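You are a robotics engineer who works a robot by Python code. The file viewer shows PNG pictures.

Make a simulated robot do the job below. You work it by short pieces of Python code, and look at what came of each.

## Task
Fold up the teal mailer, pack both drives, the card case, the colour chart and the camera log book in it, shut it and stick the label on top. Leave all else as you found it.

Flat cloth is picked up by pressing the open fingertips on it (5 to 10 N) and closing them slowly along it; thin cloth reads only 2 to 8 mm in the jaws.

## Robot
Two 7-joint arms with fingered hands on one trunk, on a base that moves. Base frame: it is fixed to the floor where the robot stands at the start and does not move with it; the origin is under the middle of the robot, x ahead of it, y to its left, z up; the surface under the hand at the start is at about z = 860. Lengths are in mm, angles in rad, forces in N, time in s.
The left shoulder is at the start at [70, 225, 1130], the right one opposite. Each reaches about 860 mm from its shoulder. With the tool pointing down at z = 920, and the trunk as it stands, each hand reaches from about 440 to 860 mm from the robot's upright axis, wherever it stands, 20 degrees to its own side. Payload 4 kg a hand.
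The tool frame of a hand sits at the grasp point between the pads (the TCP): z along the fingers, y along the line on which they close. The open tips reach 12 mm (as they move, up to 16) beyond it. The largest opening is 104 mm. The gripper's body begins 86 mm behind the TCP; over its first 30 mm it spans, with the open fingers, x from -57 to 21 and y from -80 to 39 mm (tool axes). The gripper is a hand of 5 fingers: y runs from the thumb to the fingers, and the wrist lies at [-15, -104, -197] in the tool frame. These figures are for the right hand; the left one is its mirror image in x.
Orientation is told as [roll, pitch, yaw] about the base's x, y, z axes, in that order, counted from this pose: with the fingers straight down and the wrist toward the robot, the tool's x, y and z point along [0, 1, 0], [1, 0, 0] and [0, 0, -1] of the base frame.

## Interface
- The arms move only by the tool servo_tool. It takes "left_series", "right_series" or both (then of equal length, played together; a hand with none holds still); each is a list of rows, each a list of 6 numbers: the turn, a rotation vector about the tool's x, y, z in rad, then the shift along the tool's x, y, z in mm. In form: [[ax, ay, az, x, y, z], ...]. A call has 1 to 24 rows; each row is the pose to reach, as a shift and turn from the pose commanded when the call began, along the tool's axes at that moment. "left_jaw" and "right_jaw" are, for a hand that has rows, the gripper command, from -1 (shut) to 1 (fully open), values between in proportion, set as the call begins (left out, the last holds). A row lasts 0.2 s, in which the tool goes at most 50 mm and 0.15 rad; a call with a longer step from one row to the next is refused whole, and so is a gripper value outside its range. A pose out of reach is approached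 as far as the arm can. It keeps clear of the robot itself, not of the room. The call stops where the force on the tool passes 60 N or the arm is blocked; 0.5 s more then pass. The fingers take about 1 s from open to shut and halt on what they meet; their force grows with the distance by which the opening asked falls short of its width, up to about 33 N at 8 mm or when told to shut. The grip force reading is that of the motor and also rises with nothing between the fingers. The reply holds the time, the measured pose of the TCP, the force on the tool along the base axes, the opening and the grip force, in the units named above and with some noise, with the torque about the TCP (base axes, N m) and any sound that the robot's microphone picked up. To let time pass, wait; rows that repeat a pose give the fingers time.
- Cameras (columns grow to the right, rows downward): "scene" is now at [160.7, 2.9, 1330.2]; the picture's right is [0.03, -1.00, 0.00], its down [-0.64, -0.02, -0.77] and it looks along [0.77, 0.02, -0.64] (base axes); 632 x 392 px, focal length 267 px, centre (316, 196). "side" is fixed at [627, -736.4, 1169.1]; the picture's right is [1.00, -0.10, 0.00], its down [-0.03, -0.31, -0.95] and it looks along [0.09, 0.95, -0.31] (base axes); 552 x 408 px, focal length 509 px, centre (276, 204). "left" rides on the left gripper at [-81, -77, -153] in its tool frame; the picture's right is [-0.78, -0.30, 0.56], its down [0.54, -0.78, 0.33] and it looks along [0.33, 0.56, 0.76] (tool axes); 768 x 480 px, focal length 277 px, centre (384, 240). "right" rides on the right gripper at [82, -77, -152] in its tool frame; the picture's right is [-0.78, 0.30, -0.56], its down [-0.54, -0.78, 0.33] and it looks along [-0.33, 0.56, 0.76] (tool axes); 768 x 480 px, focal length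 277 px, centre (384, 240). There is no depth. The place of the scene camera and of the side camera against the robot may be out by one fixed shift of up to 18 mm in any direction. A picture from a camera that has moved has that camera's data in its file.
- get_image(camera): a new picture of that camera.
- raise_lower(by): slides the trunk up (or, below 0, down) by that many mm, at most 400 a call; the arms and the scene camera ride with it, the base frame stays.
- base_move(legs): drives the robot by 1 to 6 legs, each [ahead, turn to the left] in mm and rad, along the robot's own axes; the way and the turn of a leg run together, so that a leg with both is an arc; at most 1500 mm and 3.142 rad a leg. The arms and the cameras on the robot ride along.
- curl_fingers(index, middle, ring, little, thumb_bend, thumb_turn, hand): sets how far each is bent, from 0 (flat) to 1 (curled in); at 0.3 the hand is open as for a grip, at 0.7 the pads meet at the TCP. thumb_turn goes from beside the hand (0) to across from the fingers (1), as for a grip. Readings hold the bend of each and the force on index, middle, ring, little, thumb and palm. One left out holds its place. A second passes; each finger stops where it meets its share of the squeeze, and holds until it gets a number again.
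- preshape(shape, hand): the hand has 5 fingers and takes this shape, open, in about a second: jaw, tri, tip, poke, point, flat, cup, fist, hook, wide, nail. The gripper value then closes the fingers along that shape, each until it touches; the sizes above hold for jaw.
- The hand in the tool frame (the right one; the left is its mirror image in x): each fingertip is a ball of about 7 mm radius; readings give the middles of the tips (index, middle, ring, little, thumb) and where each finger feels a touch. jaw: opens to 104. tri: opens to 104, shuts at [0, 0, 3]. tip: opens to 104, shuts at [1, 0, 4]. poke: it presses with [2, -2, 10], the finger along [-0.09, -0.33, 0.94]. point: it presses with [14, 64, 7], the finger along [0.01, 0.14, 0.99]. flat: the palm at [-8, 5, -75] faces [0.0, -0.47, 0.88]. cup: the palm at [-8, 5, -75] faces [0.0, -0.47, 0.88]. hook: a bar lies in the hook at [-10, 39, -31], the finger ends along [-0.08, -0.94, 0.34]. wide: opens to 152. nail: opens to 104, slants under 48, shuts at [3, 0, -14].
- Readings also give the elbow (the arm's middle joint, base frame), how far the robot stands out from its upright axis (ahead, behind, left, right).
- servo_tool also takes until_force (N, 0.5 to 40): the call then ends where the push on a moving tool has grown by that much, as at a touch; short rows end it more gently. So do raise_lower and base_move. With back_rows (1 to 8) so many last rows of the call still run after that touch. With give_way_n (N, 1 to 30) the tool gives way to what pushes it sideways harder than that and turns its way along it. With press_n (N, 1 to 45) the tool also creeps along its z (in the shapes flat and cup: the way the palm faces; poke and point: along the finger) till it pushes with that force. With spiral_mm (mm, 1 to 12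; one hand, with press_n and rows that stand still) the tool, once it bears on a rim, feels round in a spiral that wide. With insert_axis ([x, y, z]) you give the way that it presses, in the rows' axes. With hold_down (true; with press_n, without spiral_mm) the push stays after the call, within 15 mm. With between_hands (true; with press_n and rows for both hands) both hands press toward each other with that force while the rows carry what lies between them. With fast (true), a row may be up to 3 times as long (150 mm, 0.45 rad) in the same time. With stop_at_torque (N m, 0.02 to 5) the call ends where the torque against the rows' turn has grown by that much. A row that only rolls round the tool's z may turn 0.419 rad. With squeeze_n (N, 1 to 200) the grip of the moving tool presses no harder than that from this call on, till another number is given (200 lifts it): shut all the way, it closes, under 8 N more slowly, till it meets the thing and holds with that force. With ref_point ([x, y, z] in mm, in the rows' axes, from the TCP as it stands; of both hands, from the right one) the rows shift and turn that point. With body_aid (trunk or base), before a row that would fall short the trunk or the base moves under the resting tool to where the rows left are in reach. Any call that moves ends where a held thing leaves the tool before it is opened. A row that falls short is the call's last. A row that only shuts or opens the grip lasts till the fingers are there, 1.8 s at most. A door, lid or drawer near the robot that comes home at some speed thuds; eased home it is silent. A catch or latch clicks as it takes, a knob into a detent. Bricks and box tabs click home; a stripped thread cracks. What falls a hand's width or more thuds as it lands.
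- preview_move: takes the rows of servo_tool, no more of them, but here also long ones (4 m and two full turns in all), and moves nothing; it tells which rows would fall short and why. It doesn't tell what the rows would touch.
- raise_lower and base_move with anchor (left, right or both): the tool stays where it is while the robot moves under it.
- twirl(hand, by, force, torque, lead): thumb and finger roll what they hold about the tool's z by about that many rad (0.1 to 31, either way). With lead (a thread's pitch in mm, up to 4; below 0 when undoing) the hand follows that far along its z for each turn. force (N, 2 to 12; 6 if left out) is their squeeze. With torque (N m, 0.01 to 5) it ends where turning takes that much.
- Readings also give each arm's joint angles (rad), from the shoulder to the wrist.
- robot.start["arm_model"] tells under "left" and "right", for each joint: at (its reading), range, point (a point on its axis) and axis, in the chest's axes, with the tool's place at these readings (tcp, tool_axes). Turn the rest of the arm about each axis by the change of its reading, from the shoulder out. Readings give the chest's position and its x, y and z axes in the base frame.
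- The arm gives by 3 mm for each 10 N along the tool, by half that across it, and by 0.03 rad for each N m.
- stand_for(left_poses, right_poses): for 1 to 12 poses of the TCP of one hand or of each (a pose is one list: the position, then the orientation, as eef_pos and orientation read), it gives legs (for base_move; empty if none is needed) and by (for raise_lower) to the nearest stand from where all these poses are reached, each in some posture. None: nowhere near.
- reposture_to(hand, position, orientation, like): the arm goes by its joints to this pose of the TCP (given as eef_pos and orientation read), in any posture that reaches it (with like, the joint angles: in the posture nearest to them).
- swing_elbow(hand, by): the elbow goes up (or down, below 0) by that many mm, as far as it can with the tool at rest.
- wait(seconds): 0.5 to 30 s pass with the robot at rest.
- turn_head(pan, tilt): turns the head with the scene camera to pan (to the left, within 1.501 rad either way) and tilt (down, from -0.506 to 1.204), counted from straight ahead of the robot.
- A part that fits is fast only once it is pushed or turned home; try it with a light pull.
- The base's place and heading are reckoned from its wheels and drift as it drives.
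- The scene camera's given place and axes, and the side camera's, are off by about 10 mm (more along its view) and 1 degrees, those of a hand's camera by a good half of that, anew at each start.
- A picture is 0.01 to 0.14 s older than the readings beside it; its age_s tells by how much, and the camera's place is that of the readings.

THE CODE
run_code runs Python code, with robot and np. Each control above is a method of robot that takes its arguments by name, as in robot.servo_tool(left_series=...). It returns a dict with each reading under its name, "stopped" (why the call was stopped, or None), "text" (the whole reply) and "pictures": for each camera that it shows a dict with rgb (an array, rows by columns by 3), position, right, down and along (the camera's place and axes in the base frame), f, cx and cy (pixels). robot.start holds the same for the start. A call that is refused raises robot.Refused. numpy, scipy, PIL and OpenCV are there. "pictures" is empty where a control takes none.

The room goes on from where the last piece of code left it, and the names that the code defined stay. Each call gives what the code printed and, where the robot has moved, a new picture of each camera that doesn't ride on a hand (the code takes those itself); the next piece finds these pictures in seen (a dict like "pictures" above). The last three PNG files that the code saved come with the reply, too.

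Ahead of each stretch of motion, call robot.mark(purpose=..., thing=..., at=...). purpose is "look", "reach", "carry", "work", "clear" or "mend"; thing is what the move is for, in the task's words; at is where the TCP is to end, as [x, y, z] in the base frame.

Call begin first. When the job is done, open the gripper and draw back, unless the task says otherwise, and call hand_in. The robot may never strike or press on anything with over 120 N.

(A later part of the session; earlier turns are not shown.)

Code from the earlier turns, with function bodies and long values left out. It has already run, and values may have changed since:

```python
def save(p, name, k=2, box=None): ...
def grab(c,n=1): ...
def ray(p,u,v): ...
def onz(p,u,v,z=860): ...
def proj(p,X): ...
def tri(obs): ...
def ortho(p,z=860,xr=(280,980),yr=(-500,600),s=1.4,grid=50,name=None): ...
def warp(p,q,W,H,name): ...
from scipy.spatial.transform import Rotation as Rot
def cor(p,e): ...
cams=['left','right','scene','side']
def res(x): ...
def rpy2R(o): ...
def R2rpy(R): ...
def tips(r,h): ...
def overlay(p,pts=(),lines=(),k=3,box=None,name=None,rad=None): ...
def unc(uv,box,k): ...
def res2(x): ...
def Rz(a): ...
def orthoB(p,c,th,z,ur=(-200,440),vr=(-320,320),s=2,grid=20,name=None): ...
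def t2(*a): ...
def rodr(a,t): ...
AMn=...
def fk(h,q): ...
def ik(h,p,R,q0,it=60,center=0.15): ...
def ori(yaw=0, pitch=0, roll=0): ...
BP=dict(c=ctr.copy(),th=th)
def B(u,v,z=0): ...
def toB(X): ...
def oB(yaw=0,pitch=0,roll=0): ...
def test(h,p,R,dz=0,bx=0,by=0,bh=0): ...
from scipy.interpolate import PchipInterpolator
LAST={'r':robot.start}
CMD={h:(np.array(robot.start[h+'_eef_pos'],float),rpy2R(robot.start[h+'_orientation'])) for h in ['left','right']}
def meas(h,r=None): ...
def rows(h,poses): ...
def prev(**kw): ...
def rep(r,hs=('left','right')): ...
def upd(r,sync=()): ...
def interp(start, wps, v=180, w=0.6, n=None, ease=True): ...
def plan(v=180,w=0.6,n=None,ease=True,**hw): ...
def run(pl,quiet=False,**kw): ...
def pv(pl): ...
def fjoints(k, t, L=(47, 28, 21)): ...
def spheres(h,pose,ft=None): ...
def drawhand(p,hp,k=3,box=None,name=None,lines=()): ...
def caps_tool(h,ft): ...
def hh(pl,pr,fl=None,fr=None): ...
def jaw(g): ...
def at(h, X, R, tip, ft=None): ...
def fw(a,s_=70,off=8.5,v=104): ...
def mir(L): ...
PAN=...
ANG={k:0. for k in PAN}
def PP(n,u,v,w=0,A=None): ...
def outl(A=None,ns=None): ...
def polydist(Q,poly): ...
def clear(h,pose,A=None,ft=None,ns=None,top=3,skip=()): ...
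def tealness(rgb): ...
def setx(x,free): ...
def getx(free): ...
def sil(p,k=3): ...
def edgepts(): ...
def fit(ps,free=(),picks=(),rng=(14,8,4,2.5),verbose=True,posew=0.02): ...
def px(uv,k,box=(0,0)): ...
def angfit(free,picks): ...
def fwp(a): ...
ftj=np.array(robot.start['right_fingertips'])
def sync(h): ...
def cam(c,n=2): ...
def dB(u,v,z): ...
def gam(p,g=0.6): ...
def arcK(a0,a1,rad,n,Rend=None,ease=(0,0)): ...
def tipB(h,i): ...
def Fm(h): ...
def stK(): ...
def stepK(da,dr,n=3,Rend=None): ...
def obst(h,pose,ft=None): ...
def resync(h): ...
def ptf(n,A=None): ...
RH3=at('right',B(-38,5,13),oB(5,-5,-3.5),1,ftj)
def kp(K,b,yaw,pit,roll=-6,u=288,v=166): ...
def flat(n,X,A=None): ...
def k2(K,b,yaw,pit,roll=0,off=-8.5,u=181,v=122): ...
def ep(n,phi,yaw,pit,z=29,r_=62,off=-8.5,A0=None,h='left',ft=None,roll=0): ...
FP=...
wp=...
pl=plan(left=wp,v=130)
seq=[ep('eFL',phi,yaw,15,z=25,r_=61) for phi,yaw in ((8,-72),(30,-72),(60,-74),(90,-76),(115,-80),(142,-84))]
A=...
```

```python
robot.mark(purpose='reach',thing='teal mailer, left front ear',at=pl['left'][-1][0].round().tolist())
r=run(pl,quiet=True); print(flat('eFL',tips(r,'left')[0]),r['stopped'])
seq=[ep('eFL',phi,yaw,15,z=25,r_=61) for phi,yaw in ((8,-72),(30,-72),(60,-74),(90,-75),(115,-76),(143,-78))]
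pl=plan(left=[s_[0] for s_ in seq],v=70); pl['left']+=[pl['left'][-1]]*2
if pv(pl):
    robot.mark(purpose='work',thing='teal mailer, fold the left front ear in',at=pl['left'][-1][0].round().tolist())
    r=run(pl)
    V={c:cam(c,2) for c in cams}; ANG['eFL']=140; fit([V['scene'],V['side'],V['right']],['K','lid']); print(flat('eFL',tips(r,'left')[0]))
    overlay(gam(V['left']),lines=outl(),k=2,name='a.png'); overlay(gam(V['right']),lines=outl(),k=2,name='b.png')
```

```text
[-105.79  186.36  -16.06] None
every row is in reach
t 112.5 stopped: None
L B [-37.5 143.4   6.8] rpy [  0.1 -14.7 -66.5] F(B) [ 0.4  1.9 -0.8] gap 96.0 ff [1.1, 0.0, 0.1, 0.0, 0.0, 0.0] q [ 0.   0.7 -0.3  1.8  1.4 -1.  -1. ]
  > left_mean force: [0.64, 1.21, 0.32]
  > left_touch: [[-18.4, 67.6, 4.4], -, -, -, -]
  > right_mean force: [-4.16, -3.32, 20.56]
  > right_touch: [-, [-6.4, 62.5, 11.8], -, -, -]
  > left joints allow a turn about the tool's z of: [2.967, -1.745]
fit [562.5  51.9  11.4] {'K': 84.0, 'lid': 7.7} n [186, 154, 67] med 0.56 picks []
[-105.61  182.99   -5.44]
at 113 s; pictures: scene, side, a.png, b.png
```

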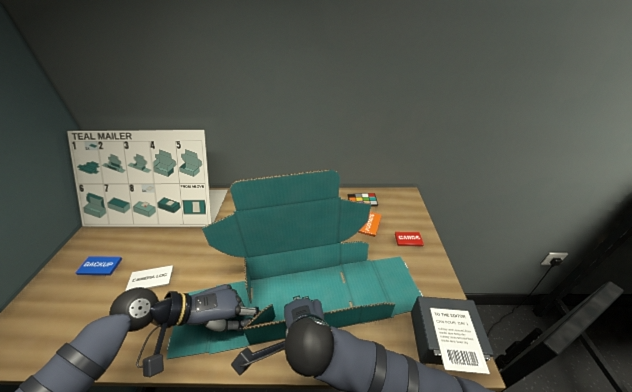

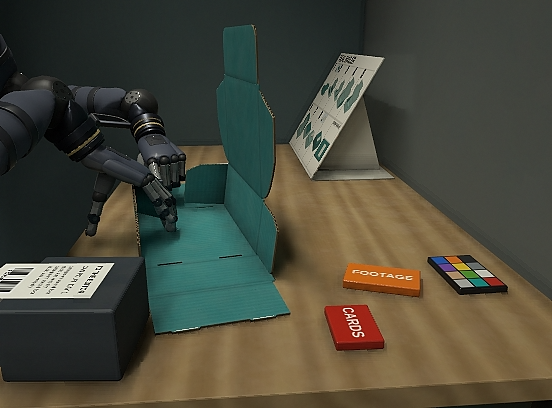

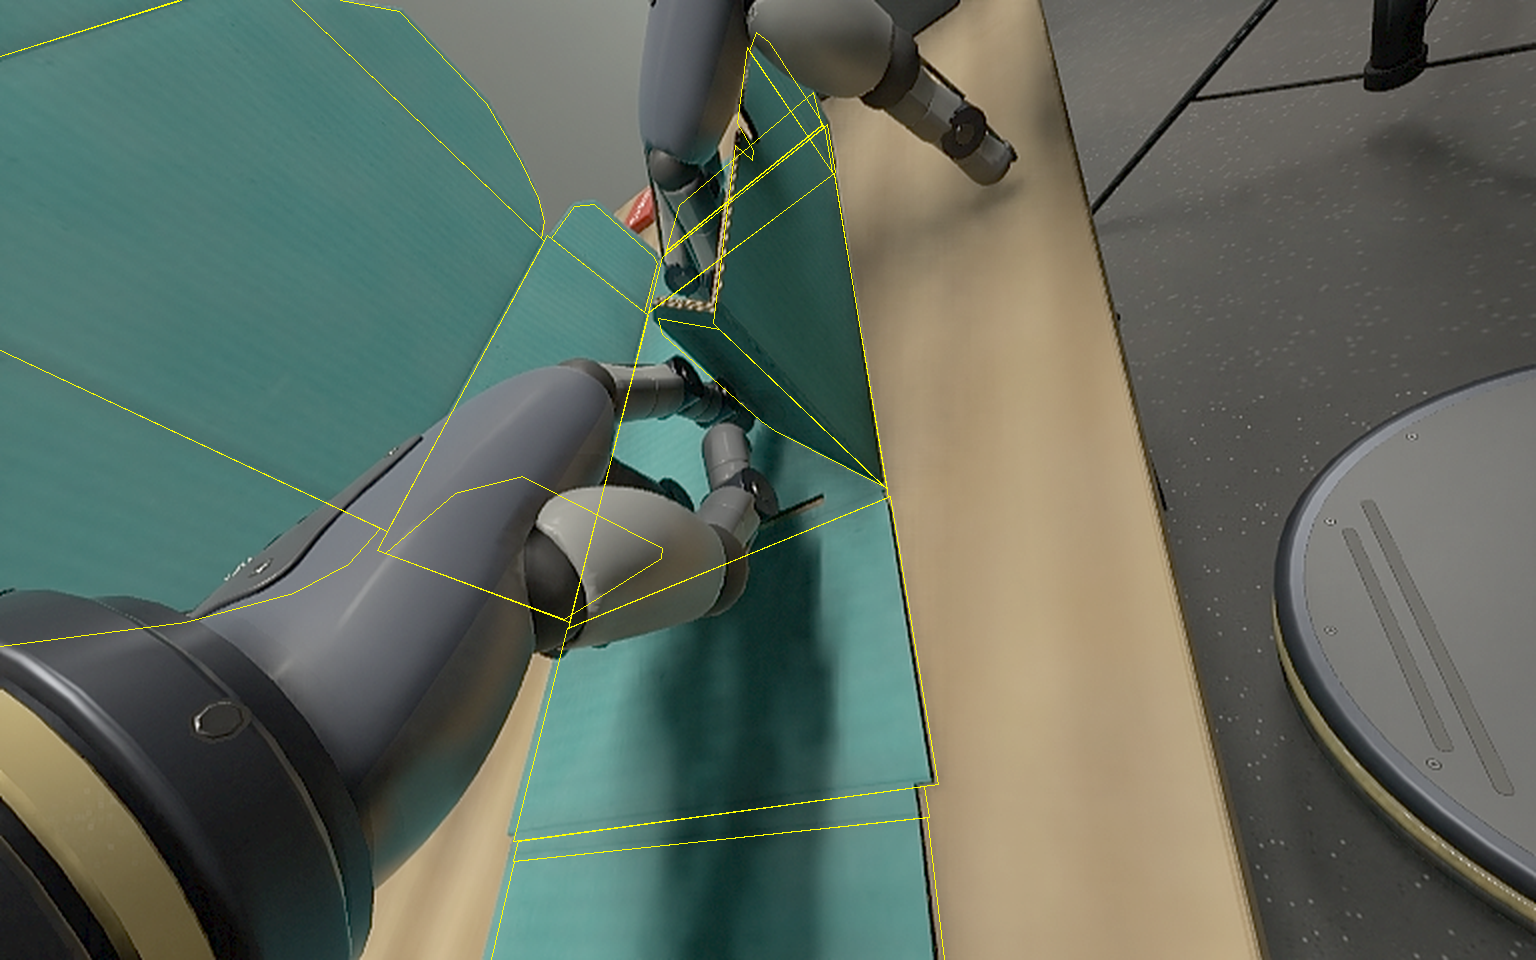

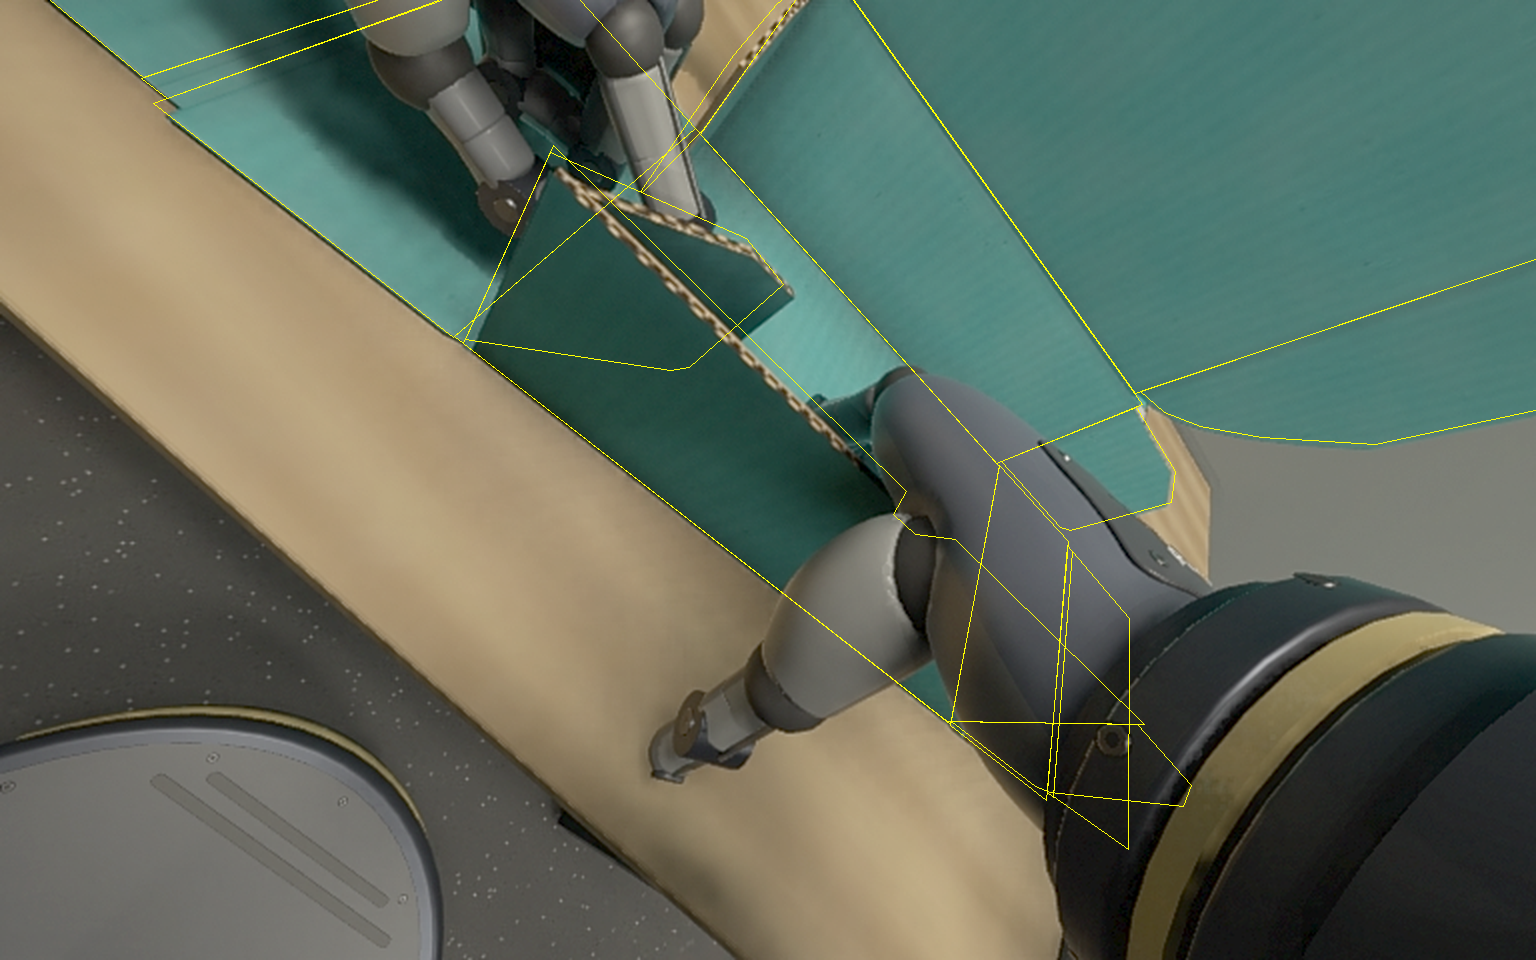

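```python
import inspect
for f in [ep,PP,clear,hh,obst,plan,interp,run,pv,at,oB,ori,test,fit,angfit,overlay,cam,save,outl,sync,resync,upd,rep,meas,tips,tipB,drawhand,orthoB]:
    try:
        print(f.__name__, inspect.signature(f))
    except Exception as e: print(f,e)
print(ANG); print(BP)
print({k:v for k,v in PAN.items()})
ps=cam('scene','s'); pd=cam('side','d')
```

```text
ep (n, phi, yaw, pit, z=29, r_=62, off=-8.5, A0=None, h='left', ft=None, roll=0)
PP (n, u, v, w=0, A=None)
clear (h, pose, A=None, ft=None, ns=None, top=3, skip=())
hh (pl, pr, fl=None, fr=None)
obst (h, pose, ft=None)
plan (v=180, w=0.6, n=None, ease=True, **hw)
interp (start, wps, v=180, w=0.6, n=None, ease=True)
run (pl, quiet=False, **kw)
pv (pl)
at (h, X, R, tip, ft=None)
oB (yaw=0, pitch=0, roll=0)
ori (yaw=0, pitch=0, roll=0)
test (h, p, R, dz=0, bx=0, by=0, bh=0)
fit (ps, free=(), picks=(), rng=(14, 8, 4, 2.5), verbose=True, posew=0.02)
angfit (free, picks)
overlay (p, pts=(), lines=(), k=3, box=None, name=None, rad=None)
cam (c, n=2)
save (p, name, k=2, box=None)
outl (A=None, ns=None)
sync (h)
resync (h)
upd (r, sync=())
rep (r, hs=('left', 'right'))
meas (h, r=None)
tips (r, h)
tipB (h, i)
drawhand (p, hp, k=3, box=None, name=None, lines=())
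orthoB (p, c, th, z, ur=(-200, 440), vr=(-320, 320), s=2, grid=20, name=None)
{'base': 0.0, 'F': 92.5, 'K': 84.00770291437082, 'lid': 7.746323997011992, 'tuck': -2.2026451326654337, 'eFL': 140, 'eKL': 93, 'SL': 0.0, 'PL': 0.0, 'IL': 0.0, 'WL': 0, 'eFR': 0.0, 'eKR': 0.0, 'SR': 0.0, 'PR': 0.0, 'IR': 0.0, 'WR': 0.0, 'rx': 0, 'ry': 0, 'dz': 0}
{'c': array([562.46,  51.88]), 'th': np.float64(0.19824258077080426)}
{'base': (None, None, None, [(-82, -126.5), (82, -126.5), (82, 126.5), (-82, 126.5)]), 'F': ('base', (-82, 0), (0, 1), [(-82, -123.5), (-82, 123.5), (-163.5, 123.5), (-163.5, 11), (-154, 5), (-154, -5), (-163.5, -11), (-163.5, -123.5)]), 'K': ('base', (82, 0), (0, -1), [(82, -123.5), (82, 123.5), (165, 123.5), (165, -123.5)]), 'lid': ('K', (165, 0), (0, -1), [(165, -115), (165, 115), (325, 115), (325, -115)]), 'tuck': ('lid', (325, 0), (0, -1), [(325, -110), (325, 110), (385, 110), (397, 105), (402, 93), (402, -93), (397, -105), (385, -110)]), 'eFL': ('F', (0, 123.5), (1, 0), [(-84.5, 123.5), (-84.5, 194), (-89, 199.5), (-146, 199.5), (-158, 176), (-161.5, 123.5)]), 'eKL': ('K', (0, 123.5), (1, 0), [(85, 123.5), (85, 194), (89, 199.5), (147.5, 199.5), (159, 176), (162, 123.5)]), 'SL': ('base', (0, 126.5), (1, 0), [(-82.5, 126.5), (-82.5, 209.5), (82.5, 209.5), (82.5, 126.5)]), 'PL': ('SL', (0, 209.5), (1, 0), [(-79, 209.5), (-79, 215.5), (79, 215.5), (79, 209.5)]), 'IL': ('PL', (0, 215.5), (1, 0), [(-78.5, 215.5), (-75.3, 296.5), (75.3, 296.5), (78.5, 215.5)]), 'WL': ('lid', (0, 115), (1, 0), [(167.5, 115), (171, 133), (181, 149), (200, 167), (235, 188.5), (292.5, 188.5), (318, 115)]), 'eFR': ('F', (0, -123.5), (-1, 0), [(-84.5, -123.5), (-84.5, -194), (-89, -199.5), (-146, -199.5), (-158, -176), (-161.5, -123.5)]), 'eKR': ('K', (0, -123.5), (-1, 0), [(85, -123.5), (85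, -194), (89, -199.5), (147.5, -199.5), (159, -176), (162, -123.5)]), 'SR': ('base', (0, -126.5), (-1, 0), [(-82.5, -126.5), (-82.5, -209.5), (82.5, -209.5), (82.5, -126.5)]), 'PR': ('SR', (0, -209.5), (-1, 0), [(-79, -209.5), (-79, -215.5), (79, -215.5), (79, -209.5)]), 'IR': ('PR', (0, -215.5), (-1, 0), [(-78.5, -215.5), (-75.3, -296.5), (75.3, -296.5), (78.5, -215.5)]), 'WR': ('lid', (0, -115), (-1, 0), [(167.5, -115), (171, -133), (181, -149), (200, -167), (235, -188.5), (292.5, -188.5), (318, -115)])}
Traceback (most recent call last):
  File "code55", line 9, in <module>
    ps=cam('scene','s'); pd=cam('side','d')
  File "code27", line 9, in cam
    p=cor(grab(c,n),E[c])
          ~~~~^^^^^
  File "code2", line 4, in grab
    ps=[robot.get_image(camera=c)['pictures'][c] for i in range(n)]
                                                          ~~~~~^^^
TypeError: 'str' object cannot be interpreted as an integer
at 113 s; pictures: none, as the robot has not moved
```

```python
ps=cam('scene'); pd=cam('side'); pr=cam('right'); pl_=cam('left')
save(ps,'s.png',2); save(pd,'d.png',2); save(pr,'r.png',1)
print(meas('left'),meas('right'))
print(CMD)
print(FP, ftj)
print(LAST['r'].keys())
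```

```text
(array([497. , 184.4, 866.8]), array([[ 0.92,  0.39,  0.1 ],
       [ 0.4 , -0.89, -0.23],
       [ 0.  ,  0.25, -0.97]])) (array([467.7,  45.3, 875.2]), array([[-0.27,  0.96, -0.01],
       [ 0.96,  0.27, -0.07],
       [-0.06, -0.03, -1.  ]]))
{'left': (array([498.52, 183.52, 867.8 ]), array([[ 0.92,  0.38,  0.1 ],
       [ 0.4 , -0.89, -0.24],
       [-0.  ,  0.26, -0.97]])), 'right': (array([470.23,  45.62, 869.28]), array([[-0.27,  0.96, -0.01],
       [ 0.96,  0.27, -0.07],
       [-0.06, -0.03, -1.  ]]))}
[[-14.2  62.9   0. ]
 [  9.7  -6.9 -58.1]
 [ 25.   -9.  -63.4]
 [ 36.8 -10.3 -67.2]
 [-17.7  31.7 -27.3]] [[  6.2  57.9   2.9]
 [-10.9  59.6   3.6]
 [-28.6  58.6  -0.5]
 [-43.2  57.1 -18.8]
 [  0.  -59.2   1.8]]
dict_keys(['stopped', 'text', 'time_s', 'left_eef_pos', 'left_orientation', 'left_wrist_force', 'left_mean force', 'left_wrist_torque', 'left_finger_gap', 'left_finger_force', 'left_shape', 'left_bend', 'left_finger forces', 'left_fingertips', 'left_touch', 'left_joint angles', 'left_elbow', 'right_eef_pos', 'right_orientation', 'right_wrist_force', 'right_mean force', 'right_still pressing with', 'right_wrist_torque', 'right_finger_gap', 'right_finger_force', 'right_shape', 'right_bend', 'right_finger forces', 'right_fingertips', 'right_touch', 'right_joint angles', 'right_elbow', "left joints allow a turn about the tool's z of", 'trunk travel left (down, up)', 'robot x, y, heading', 'stands out', 'chest position', 'chest axes', 'head pan, tilt', 'pictures'])
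at 113 s; pictures: s.png, d.png, r.png
```

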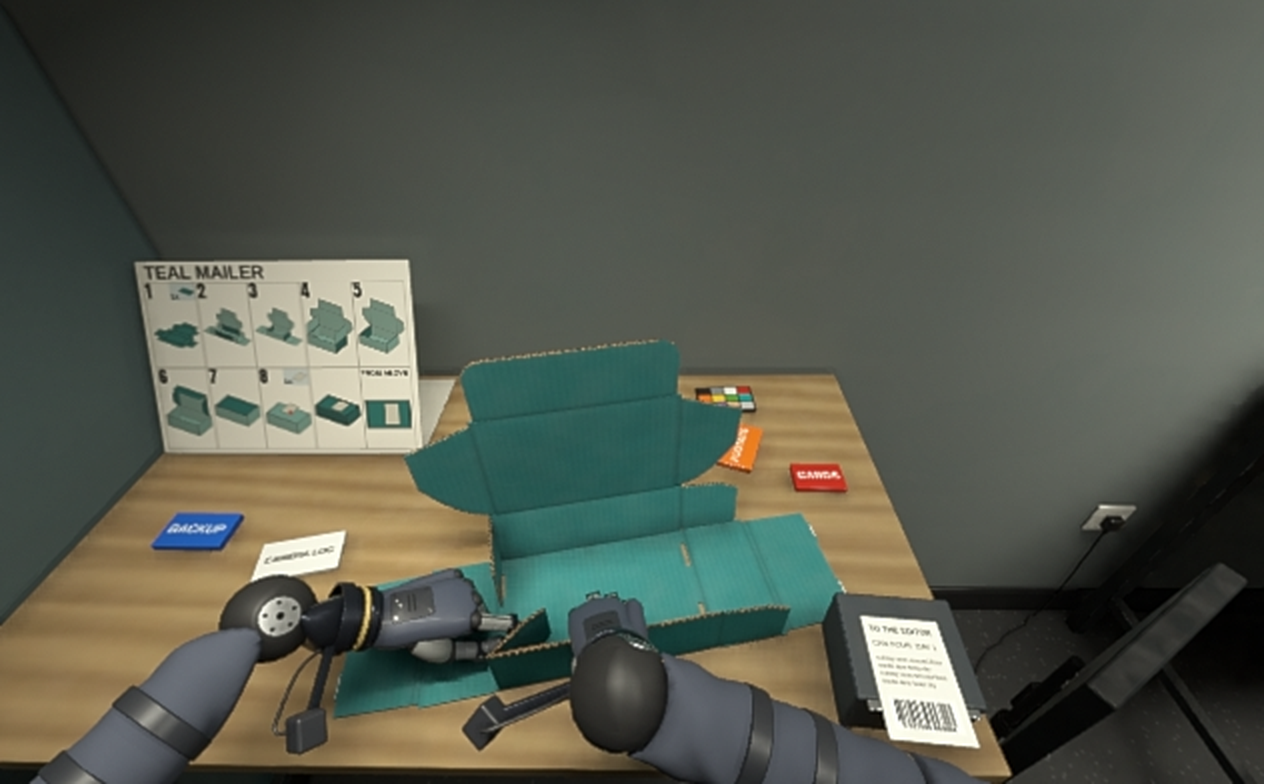

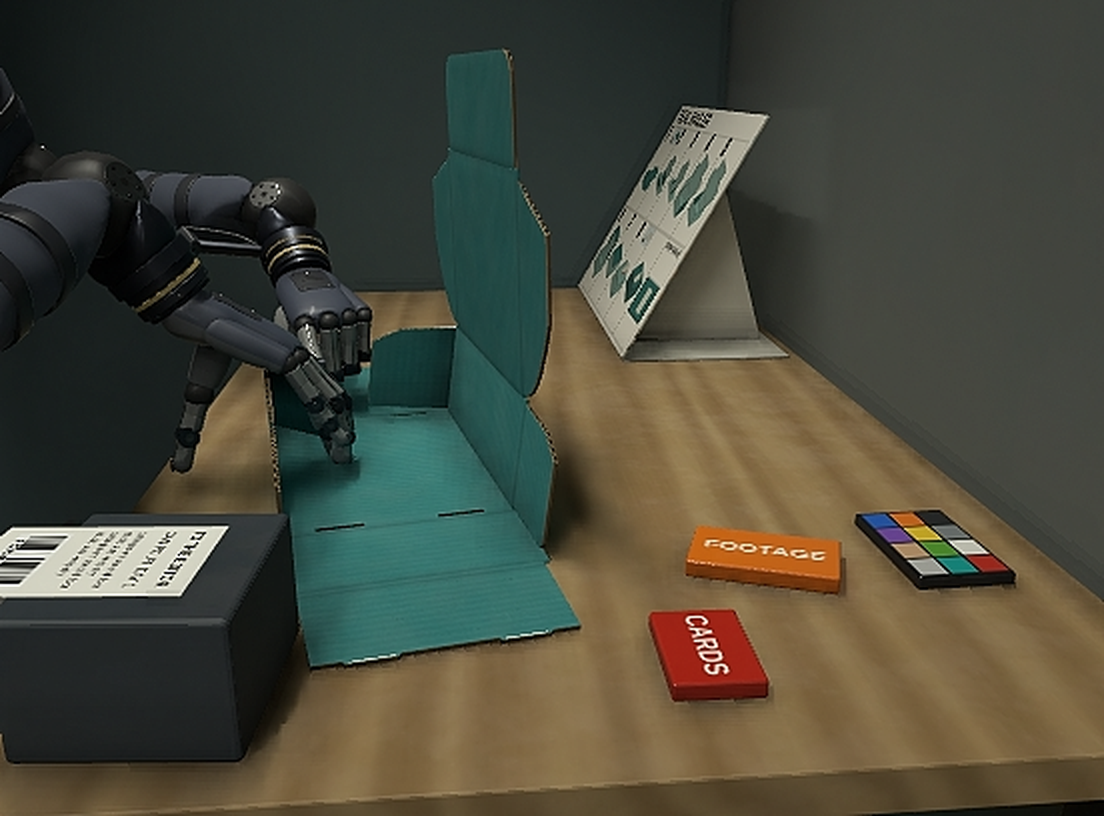

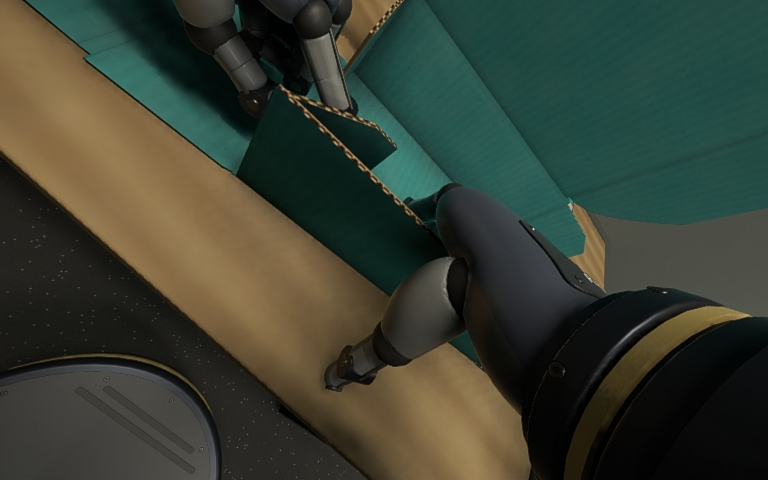

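```python
import types
print('tip',tipB('left',0), 'cmd',toB(CMD['left'][0]))
for z in (25,29):
    p,A=ep('eFL',140,-78,15,z=z,r_=61); print(toB(p[0]).round(1))
FF={'left':np.array([[-14,104,-22],[11,106,-24],[33,101,-25],[54,80,-36],[-42,10,-60.]])}
def fj(h,gap):
    a=np.array([[6,59,3],[-11,59,4],[-28,60,0],[-43,57,-19],[0,-60,2.]]);b=np.array([[6,7,4],[-11,7,4],[-27,8,0],[-42,10,-12],[0,-8,3.]])
    f=gap/104; x=b+(a-b)*f; x[:,2]+=4*4*f*(1-f)*np.array([1,1,1,1,1])
    return x*[1 if h=='right' else -1,1,1]
def tp(h,u,v,z,yaw,pit,ft,tip=1,roll=0): return at(h,B(u,v,z),oB(yaw,pit,roll),tip,ft)
path=[('pre',tp('left',-25,320,25,-78,10,FF['left'])),('under',tp('left',-25,255,9,-78,10,FF['left'])),('45',tp('left',-20,220,83,-82,10,FF['left'])),('90',tp('left',-10,133,148,-88,5,FF['left'])),
 ('j0',tp('left',-5,130,140,-90,20,fj('left',54))),('j90',tp('left',-5,70,94,-90,23,fj('left',54))),('j120',tp('left',-5,70,52,-90,10,fj('left',54))),('shut',(B(-15,124,32),oB(-90,0)))]
for n,p in path:
    q,e,mg,pts=test('left',*p,dz=170,bx=72,by=-2); print(n,toB(p[0]).round(0),q.round(2),round(e,1),round(mg,2),pts[3].round(0))
print(AMn['left']['rg'])
```

```text
tip [-38.6   81.42  22.74] cmd [-36.77 141.65   7.8 ]
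[-34.  144.6   7.7]
[-33.8 144.6  11.7]
pre [-57. 416. -17.] [-0.29  0.86  0.26  1.4   1.75 -1.36 -1.64] 0.0 0.65 [ 101.  476. 1091.]
under [-57. 351. -33.] [-0.28  0.83  0.12  1.53  1.7  -1.21 -1.53] 0.0 0.8 [ 101.  469. 1082.]
45 [-45. 318.  41.] [-0.24  0.96  0.09  1.72  1.76 -1.22 -1.34] 0.0 0.79 [ 116.  495. 1113.]
90 [-25. 236. 115.] [ 0.28  1.19 -0.46  1.9   1.78 -1.1  -1.02] 0.0 0.61 [ 195.  526. 1177.]
j0 [-16. 165. 136.] [ 0.26  0.97 -0.36  1.86  1.85 -1.13 -1.08] 0.0 0.66 [ 210.  492. 1119.]
j90 [-16. 104.  88.] [ 0.31  0.84 -0.53  1.78  1.77 -1.   -1.12] 0.0 0.73 [ 228.  462. 1087.]
j120 [-16. 105.  54.] [ 0.5   0.88 -0.8   1.79  1.57 -0.96 -0.92] 0.0 0.72 [ 260.  467. 1110.]
shut [-15. 124.  32.] [ 0.59  0.89 -0.94  1.78  1.43 -1.01 -0.79] 0.0 0.73 [ 276.  468. 1122.]
[[-1.15  2.97]
 [-0.4   2.57]
 [-2.57  2.57]
 [ 0.03  2.51]
 [-2.86  2.86]
 [-2.01  2.01]
 [-3.    3.  ]]
at 113 s; pictures: none, as the robot has not moved
```

```python
off=CMD['left'][0]-ep('eFL',140,-78,15,z=25,r_=61)[0][0]
wl=[(ep('eFL',a,-78,15,z=25,r_=61)[0][0]+off,oB(-78,15)) for a in (122,104,86)]
pl1=plan(left=wl+[(B(-28,235,14),oB(-78,14))],v=75)['left']
n1=len(pl1)
c0=CMD['left']; 
wl2=wl+[(B(-30,245,15),oB(-78,14)),(B(-57,400,25),oB(-78,10))]
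# slow on the ear, quicker outside
def timed(start,wps,ts,dt=0.2):
    P=[start]+list(wps); ts=np.r_[0,ts]; Rm=P[len(P)//2][1]
    Y=np.array([np.r_[p,Rot.from_matrix(R@Rm.T).as_rotvec()] for p,R in P])
    f=PchipInterpolator(np.r_[-1,ts,ts[-1]+1],np.vstack([Y[0],Y,Y[-1]]),axis=0)
    N=int(round(ts[-1]/dt))
    return [(y[:3],Rot.from_rotvec(y[3:]).as_matrix()@Rm) for y in f(np.arange(1,N+1)*dt)]
def steps(start,rowsl):
    Q=[start]+rowsl; return round(max(np.linalg.norm(b[0]-a[0]) for a,b in zip(Q[:-1],Q[1:])),1), round(max(np.linalg.norm(Rot.from_matrix(b[1]@a[1].T).as_rotvec()) for a,b in zip(Q[:-1],Q[1:])),3)
L=timed(CMD['left'],wl2,[.45,.75,1.05,1.45,2.6])
pm,Rm_=meas('right'); CMD['right']=(np.array([RH3[0][0],RH3[0][1],pm[2]-10]),RH3[1])
print(toB(CMD['right'][0]),toB(pm))
Rr_=timed(CMD['right'],[CMD['right'],(CMD['right'][0]+[0,0,18],oB(5,-4,-2.5)),(B(-82,0,32),oB(5,0,0))],[1.0,1.7,2.6])
print(steps(CMD['left'],L),steps(CMD['right'],Rr_))
A={**ANG,'eFL':88}
for p in L[4::2]: print(clear('left',p,A,FP))
pl={'left':L,'right':Rr_}
if pv(pl):
    robot.mark(purpose='clear',thing='teal mailer (left front ear)',at=[float(x) for x in L[-1][0]])
    r=run(pl)
```

```text
[-96.56  11.38   5.2 ] [-94.2   12.21  15.2 ]
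(np.float64(36.2), np.float64(0.016)) (np.float64(6.5), np.float64(0.025))
[(-5, 'eFL', 'ix3'), (14, 'SL', 'ix3'), (14, 'base', 'ix3')]
[(20, 'SL', 'ix3'), (22, 'table', 'ix3'), (36, 'PL', 'ix3')]
[(24, 'IL', 'ix3'), (26, 'table', 'ix3'), (31, 'PL', 'ix3')]
[(27, 'IL', 'ix3'), (28, 'table', 'ix3'), (87, 'PL', 'ix3')]
[(28, 'table', 'ix3'), (45, 'IL', 'ix3'), (117, 'PL', 'ix3')]
every row is in reach
t 115.6 stopped: None
L B [-55.7 399.9  23.6] rpy [ -0.3 -10.  -66.6] F(B) [-0.5 -0.1 -0.4] gap 0.0 ff [0.0, 0.0, 0.0, 0.0, 0.1, 0.0] q [-0.4  1.   0.2  1.5  1.9 -1.2 -1.6]
R B [-81.2   0.6  31.9] rpy [ 0.1 -0.1 16.3] F(B) [ 0.9 -0.6  0.7] gap 98.7 ff [0.0, 0.0, 0.0, 0.0, 0.0, 0.0] q [ 0.4  0.3 -1.1  2.   0.  -1.5  0.9]
  > left joints allow a turn about the tool's z of: [2.094, -0.873]
  > right joints allow a turn about the tool's z of: [0.873, -4.189]
at 116 s; pictures: scene, side
```

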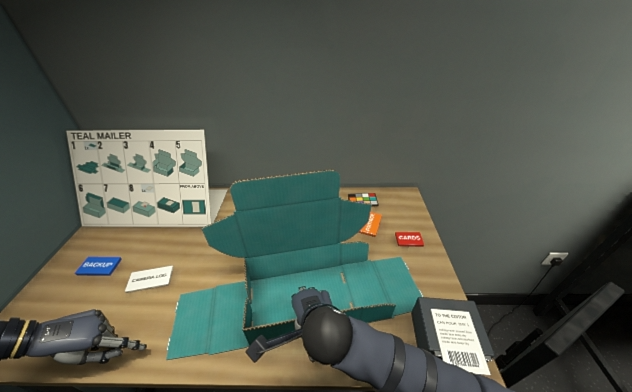

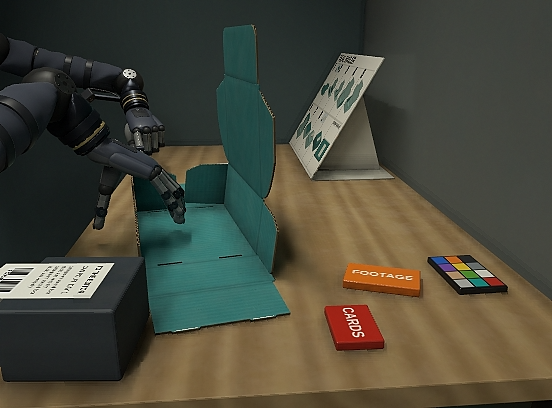

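```python
ANG['eFL']=93
ps=cam('scene'); pd=cam('side'); pr=cam('right'); pL=cam('left')
fit([ps,pd,pr],['K','lid','tuck'])
overlay(ps,lines=outl(),k=3,box=(140,150,450,380),name='s.png'); overlay(pr,lines=outl(),k=1.5,name='r.png');overlay(pL,lines=outl(),k=1.5,name='l.png')
robot.mark(purpose='reach',thing='teal mailer (left side wall)',at=[float(x) for x in CMD['left'][0]])
r=upd(robot.preshape(shape='flat',hand='left')); print(r['left_fingertips'],r['left_bend'])
```

```text
fit [562.1  51.8  11.4] {'K': 83.8, 'lid': 8.0, 'tuck': -10.3} n [177, 177, 88] med 0.5 picks []
[[-12.7, 94.9, -24.0], [10.7, 102.7, -16.8], [32.9, 92.0, -17.2], [53.1, 67.2, -28.5], [-40.2, 57.1, -47.7]] [0.01, 0.02, 0.05, 0.13, 0.33, 0.2]
at 116 s; pictures: scene, side, s.png, r.png, l.png
```

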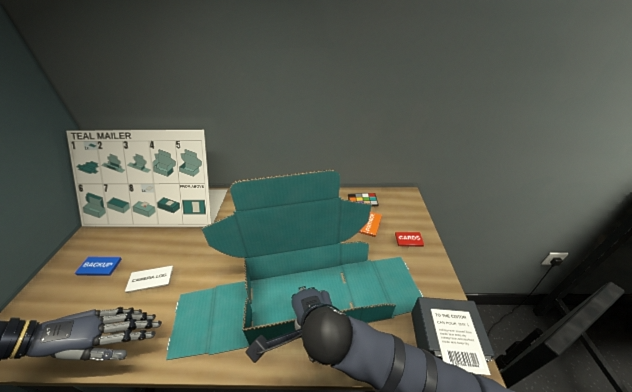

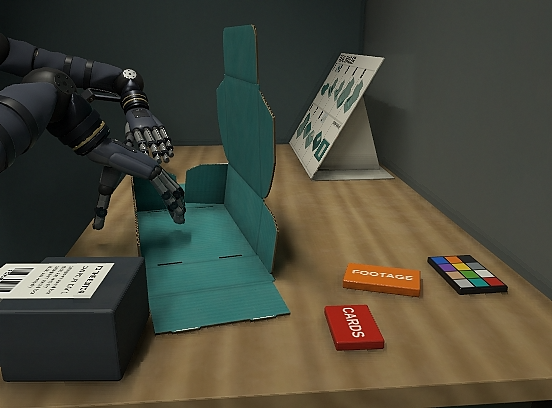

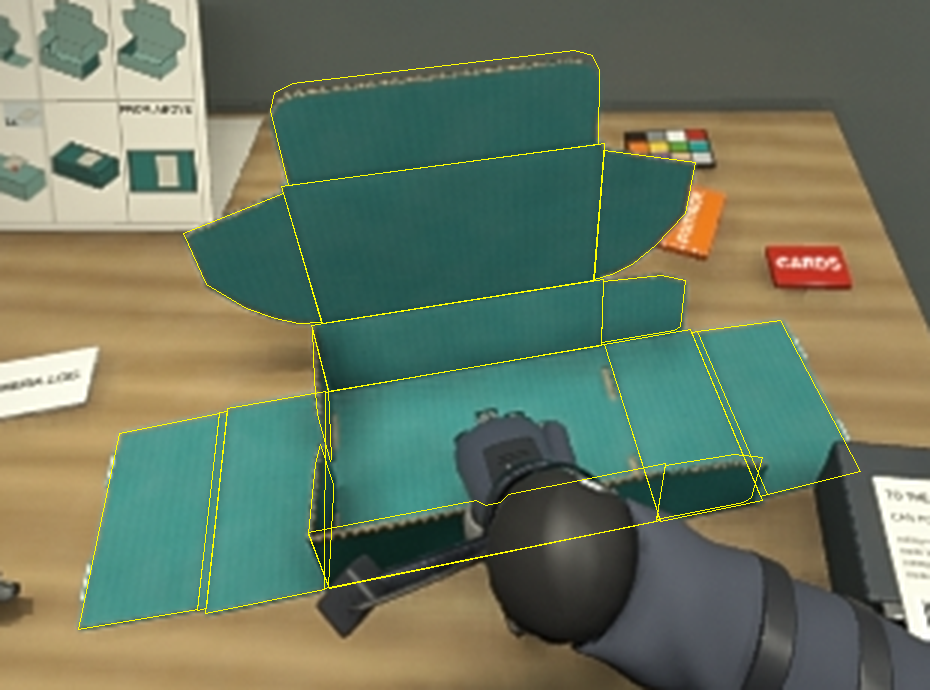

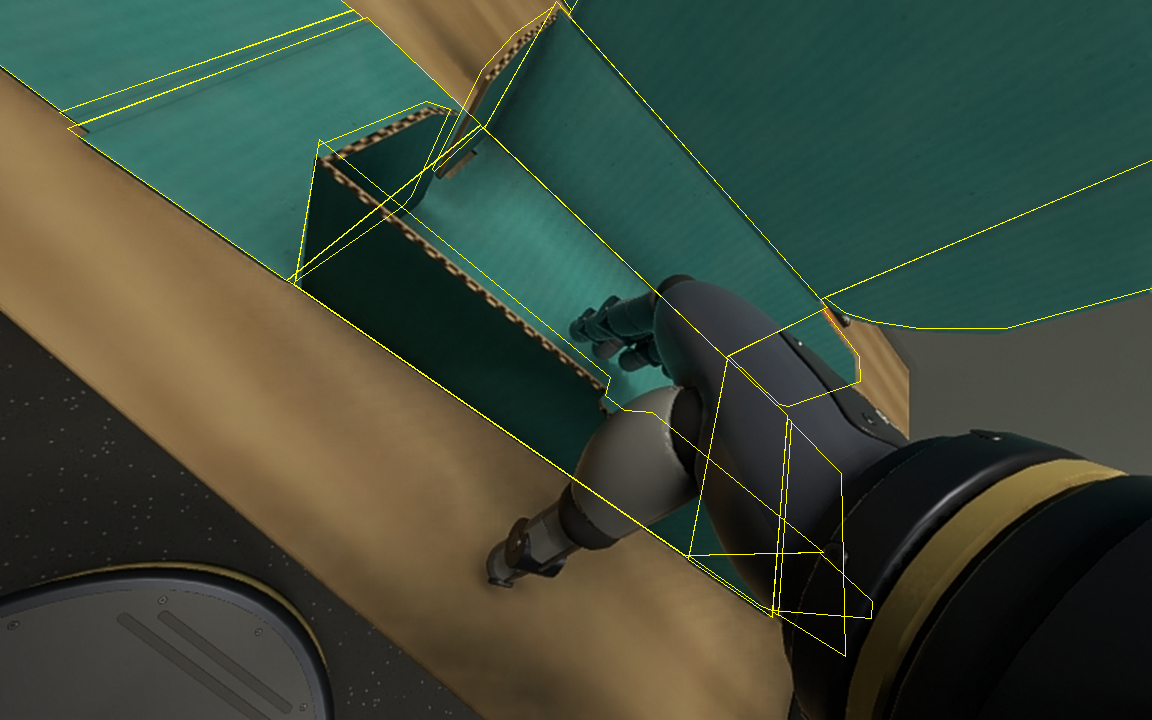

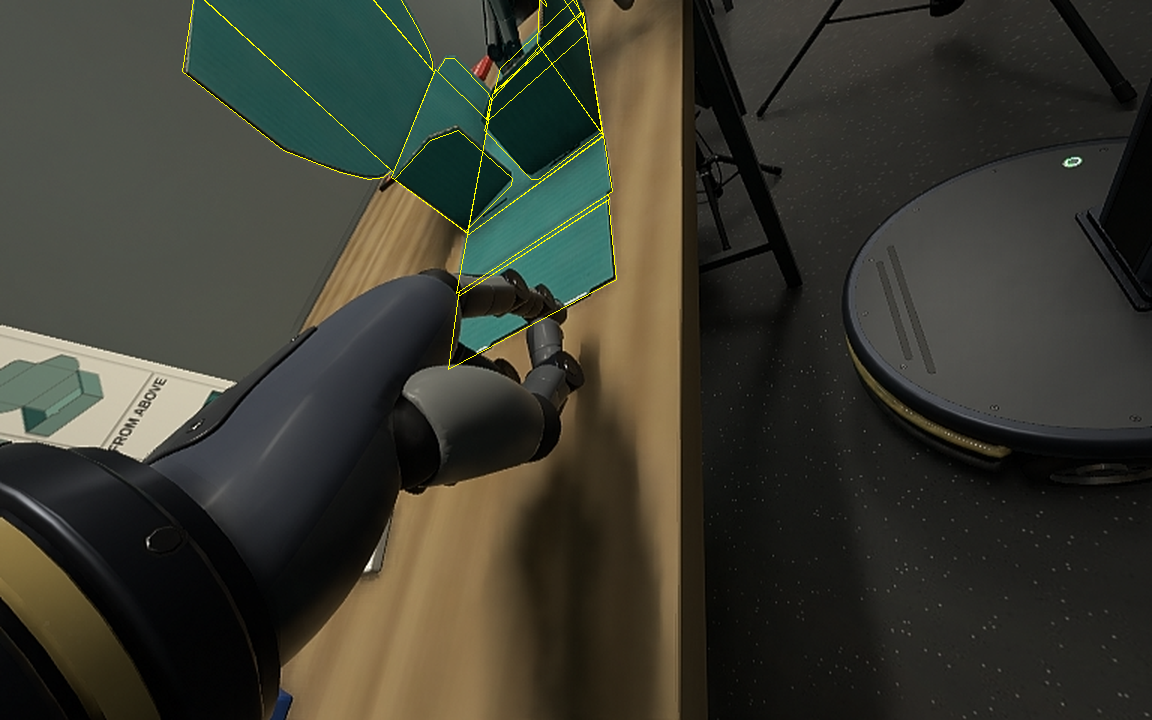

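```python
ANG['tuck']=-2; ANG['F']=88; ANG['eFL']=91; ANG['eKL']=92
FF['left']=np.array(r['left_fingertips']); FF['right']=FF['left']*[-1,1,1]
pre=tp('left',-25,316,13,-80,16,FF['left'])
print(clear('left',pre,None,FF['left']),obst('left',pre,FF['left']))
L=timed(CMD['left'],[pre],[1.2])+[pre]*1
Rr_=[(B(-83,0,32),oB(5,0,0))]*len(L)
pl={'left':L,'right':Rr_}
if pv(pl):
    robot.mark(purpose='reach',thing='teal mailer (front wall)',at=[float(x) for x in Rr_[-1][0]])
    r=run(pl,right_jaw=-1)
print(toB(tips(r,'left')).round(0)); print(toB(tips(r,'right')).round(0))
```

```text
[(3, 'table', 'rg3'), (14, 'IL', 'md3'), (93, 'PL', 'md3')] [(70, 'log', 'lt3'), (178, 'backup', 'palm')]
every row is in reach
t 119.2 stopped: None
L B [-54.6 406.6 -30.7] rpy [ -0.1 -15.7 -68.4] F(B) [ 0.3 -0.3 -0.6] gap 96.1 ff [0.0, 0.0, 0.0, 0.0, 0.0, 0.0] q [-0.2  0.9  0.1  1.3  1.9 -1.3 -1.8]
R B [-81.9  -1.2  32.4] rpy [ 0.1 -0.1 16.3] F(B) [0.5 0.2 0.1] gap 26.9 ff [0.0, 0.0, 0.0, 0.0, 0.0, 0.0] q [ 0.4  0.3 -1.1  2.   0.  -1.5  0.9]
  > left joints allow a turn about the tool's z of: [1.745, -1.047]
  > right joints allow a turn about the tool's z of: [0.873, -4.189]
[[-50. 320.  19.]
 [-27. 314.  16.]
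 [ -7. 326.  18.]
 [ 11. 354.  25.]
 [-88. 358.  29.]]
[[ -64.    6.   29.]
 [ -61.  -11.   28.]
 [ -60.  -28.   32.]
 [ -56.  -43.   45.]
 [-105.   -4.   29.]]
at 119 s; pictures: scene, side
```

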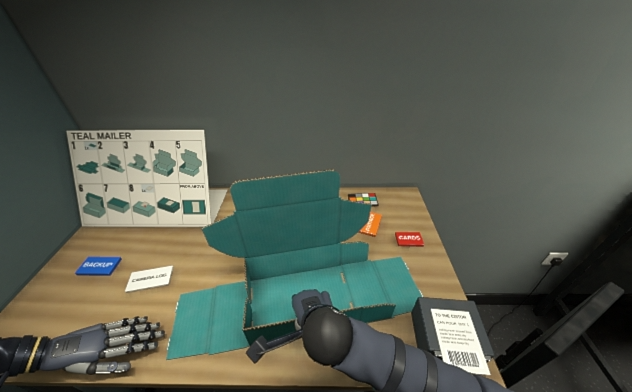

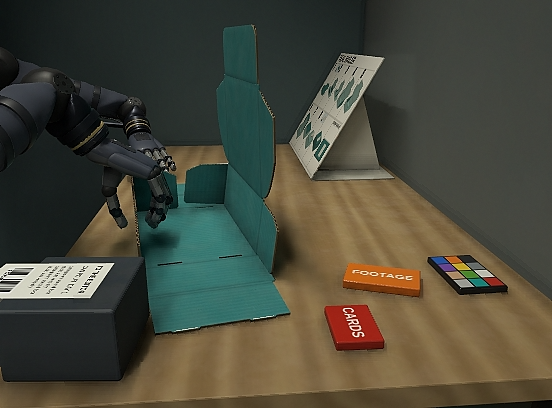

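```python
r=robot.get_image(camera='right'); print(r['text'][:600])
r=upd(robot.wait(seconds=0.5)); rep(r,('right',)); print(toB(tips(r,'right')).round(0))
ps=cam('scene'); pd=cam('side'); pr=cam('right')
fit([ps,pd,pr],['K','lid'])
overlay(pr,lines=outl(),k=1.5,name='r.png')
```

```text
taken
t 120.4 stopped: None
R B [-81.7  -1.3  32.3] rpy [ 0.1  0.  16.3] F(B) [-0.   0.4  0. ] gap 0.0 ff [10.9, 3.5, 2.3, 0.0, 17.0, 0.0] q [ 0.4  0.3 -1.1  2.   0.  -1.5  0.9]
  > left_mean force: [-0.12, -0.15, -0.16]
  > right_mean force: [0.25, 0.38, 0.23]
  > right_touch: [[7.4, 0.8, 4.0], [-9.8, -2.1, 3.1], [-28.7, -3.7, 0.9], -, [-0.4, -4.3, 4.0]]
[[-78.   6.  28.]
 [-76. -12.  29.]
 [-77. -29.  31.]
 [-76. -45.  44.]
 [-90.  -3.  29.]]
fit [563.1  52.   11.3] {'K': 84.2, 'lid': 7.2} n [177, 181, 83] med 0.65 picks []
at 120 s; pictures: scene, side, r.png
```

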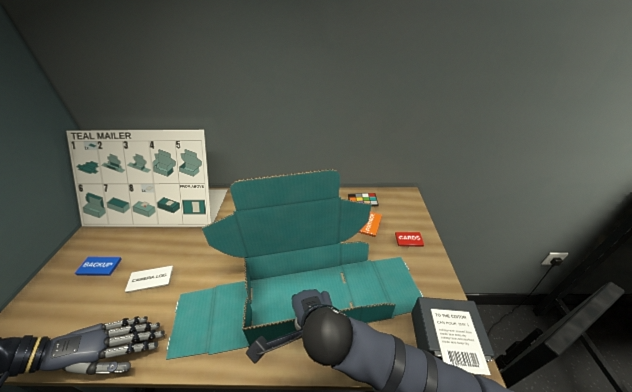

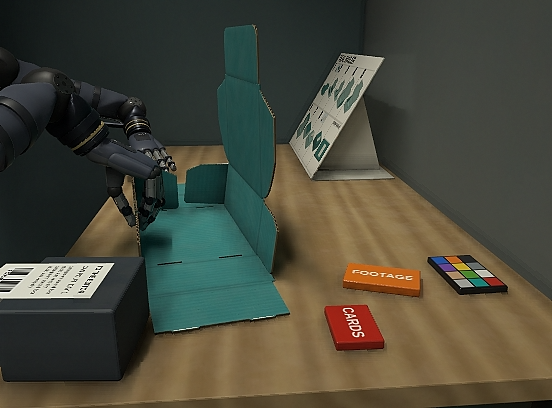

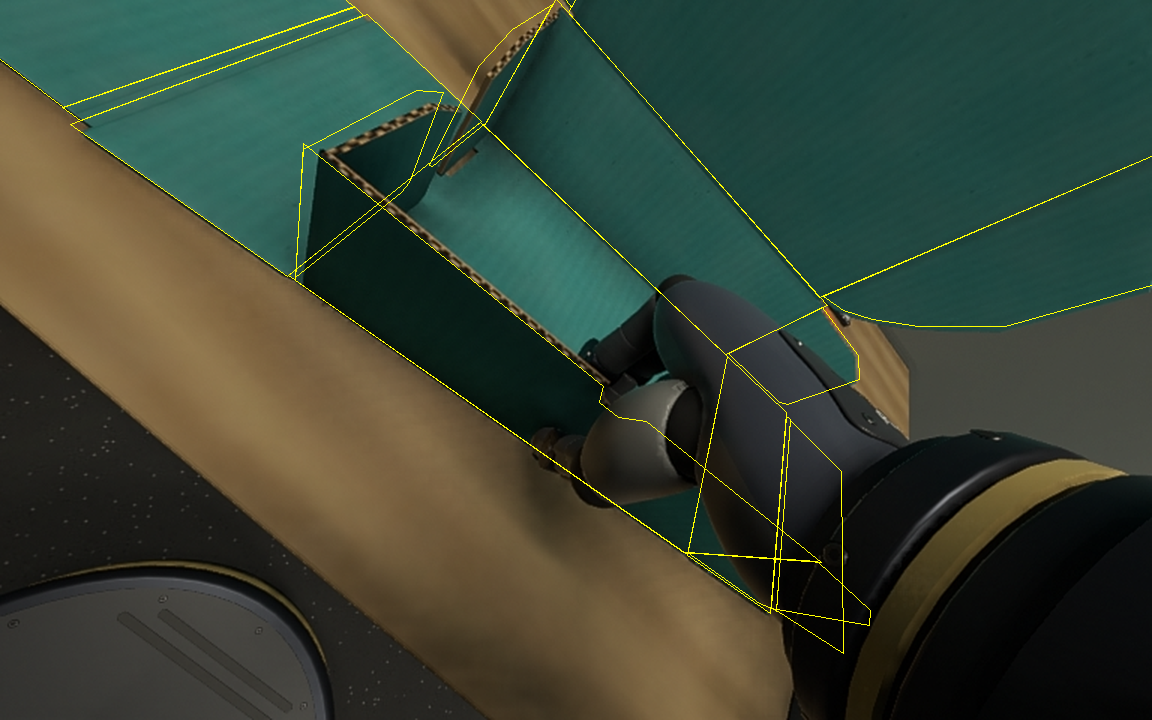

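```python
ANG['F']=90
RP0=CMD['right']
up=(RP0[0]+np.array([0,0,40]),oB(5,4,10))
Rr_=timed(RP0,[up],[1.2])
pl={'right':Rr_}
if pv(pl):
    robot.mark(purpose='work',thing='teal mailer (tip it to get under the left side wall)',at=[float(x) for x in up[0]])
    r=run(pl)
ps=cam('scene'); pd=cam('side'); pL=cam('left'); pr=cam('right')
BP0=dict(c=BP['c'].copy(),th=BP['th'])
ANG.update(rx=5,ry=8,dz=30)
overlay(ps,lines=outl(),k=3,box=(100,150,450,380),name='s.png'); overlay(pL,lines=outl(),k=1.5,name='l.png'); overlay(pd,lines=outl(),k=2,name='d.png')
```

```text
every row is in reach
t 122.0 stopped: None
R B [-83.4  -2.5  71.6] rpy [10.1 -4.1 16. ] F(B) [ 1.1 -0.4 -1.1] gap 0.0 ff [16.5, 7.8, 6.6, 0.3, 30.4, 0.0] q [ 0.4  0.3 -1.   2.1  0.1 -1.4  0.9]
  > right_touch: [[6.7, -0.1, 4.6], [-13.3, -1.5, 3.5], [-27.3, -2.4, -0.3], -, [0.5, -2.1, 1.8]]
  > right joints allow a turn about the tool's z of: [1.047, -4.189]
at 122 s; pictures: scene, side, s.png, l.png, d.png
```

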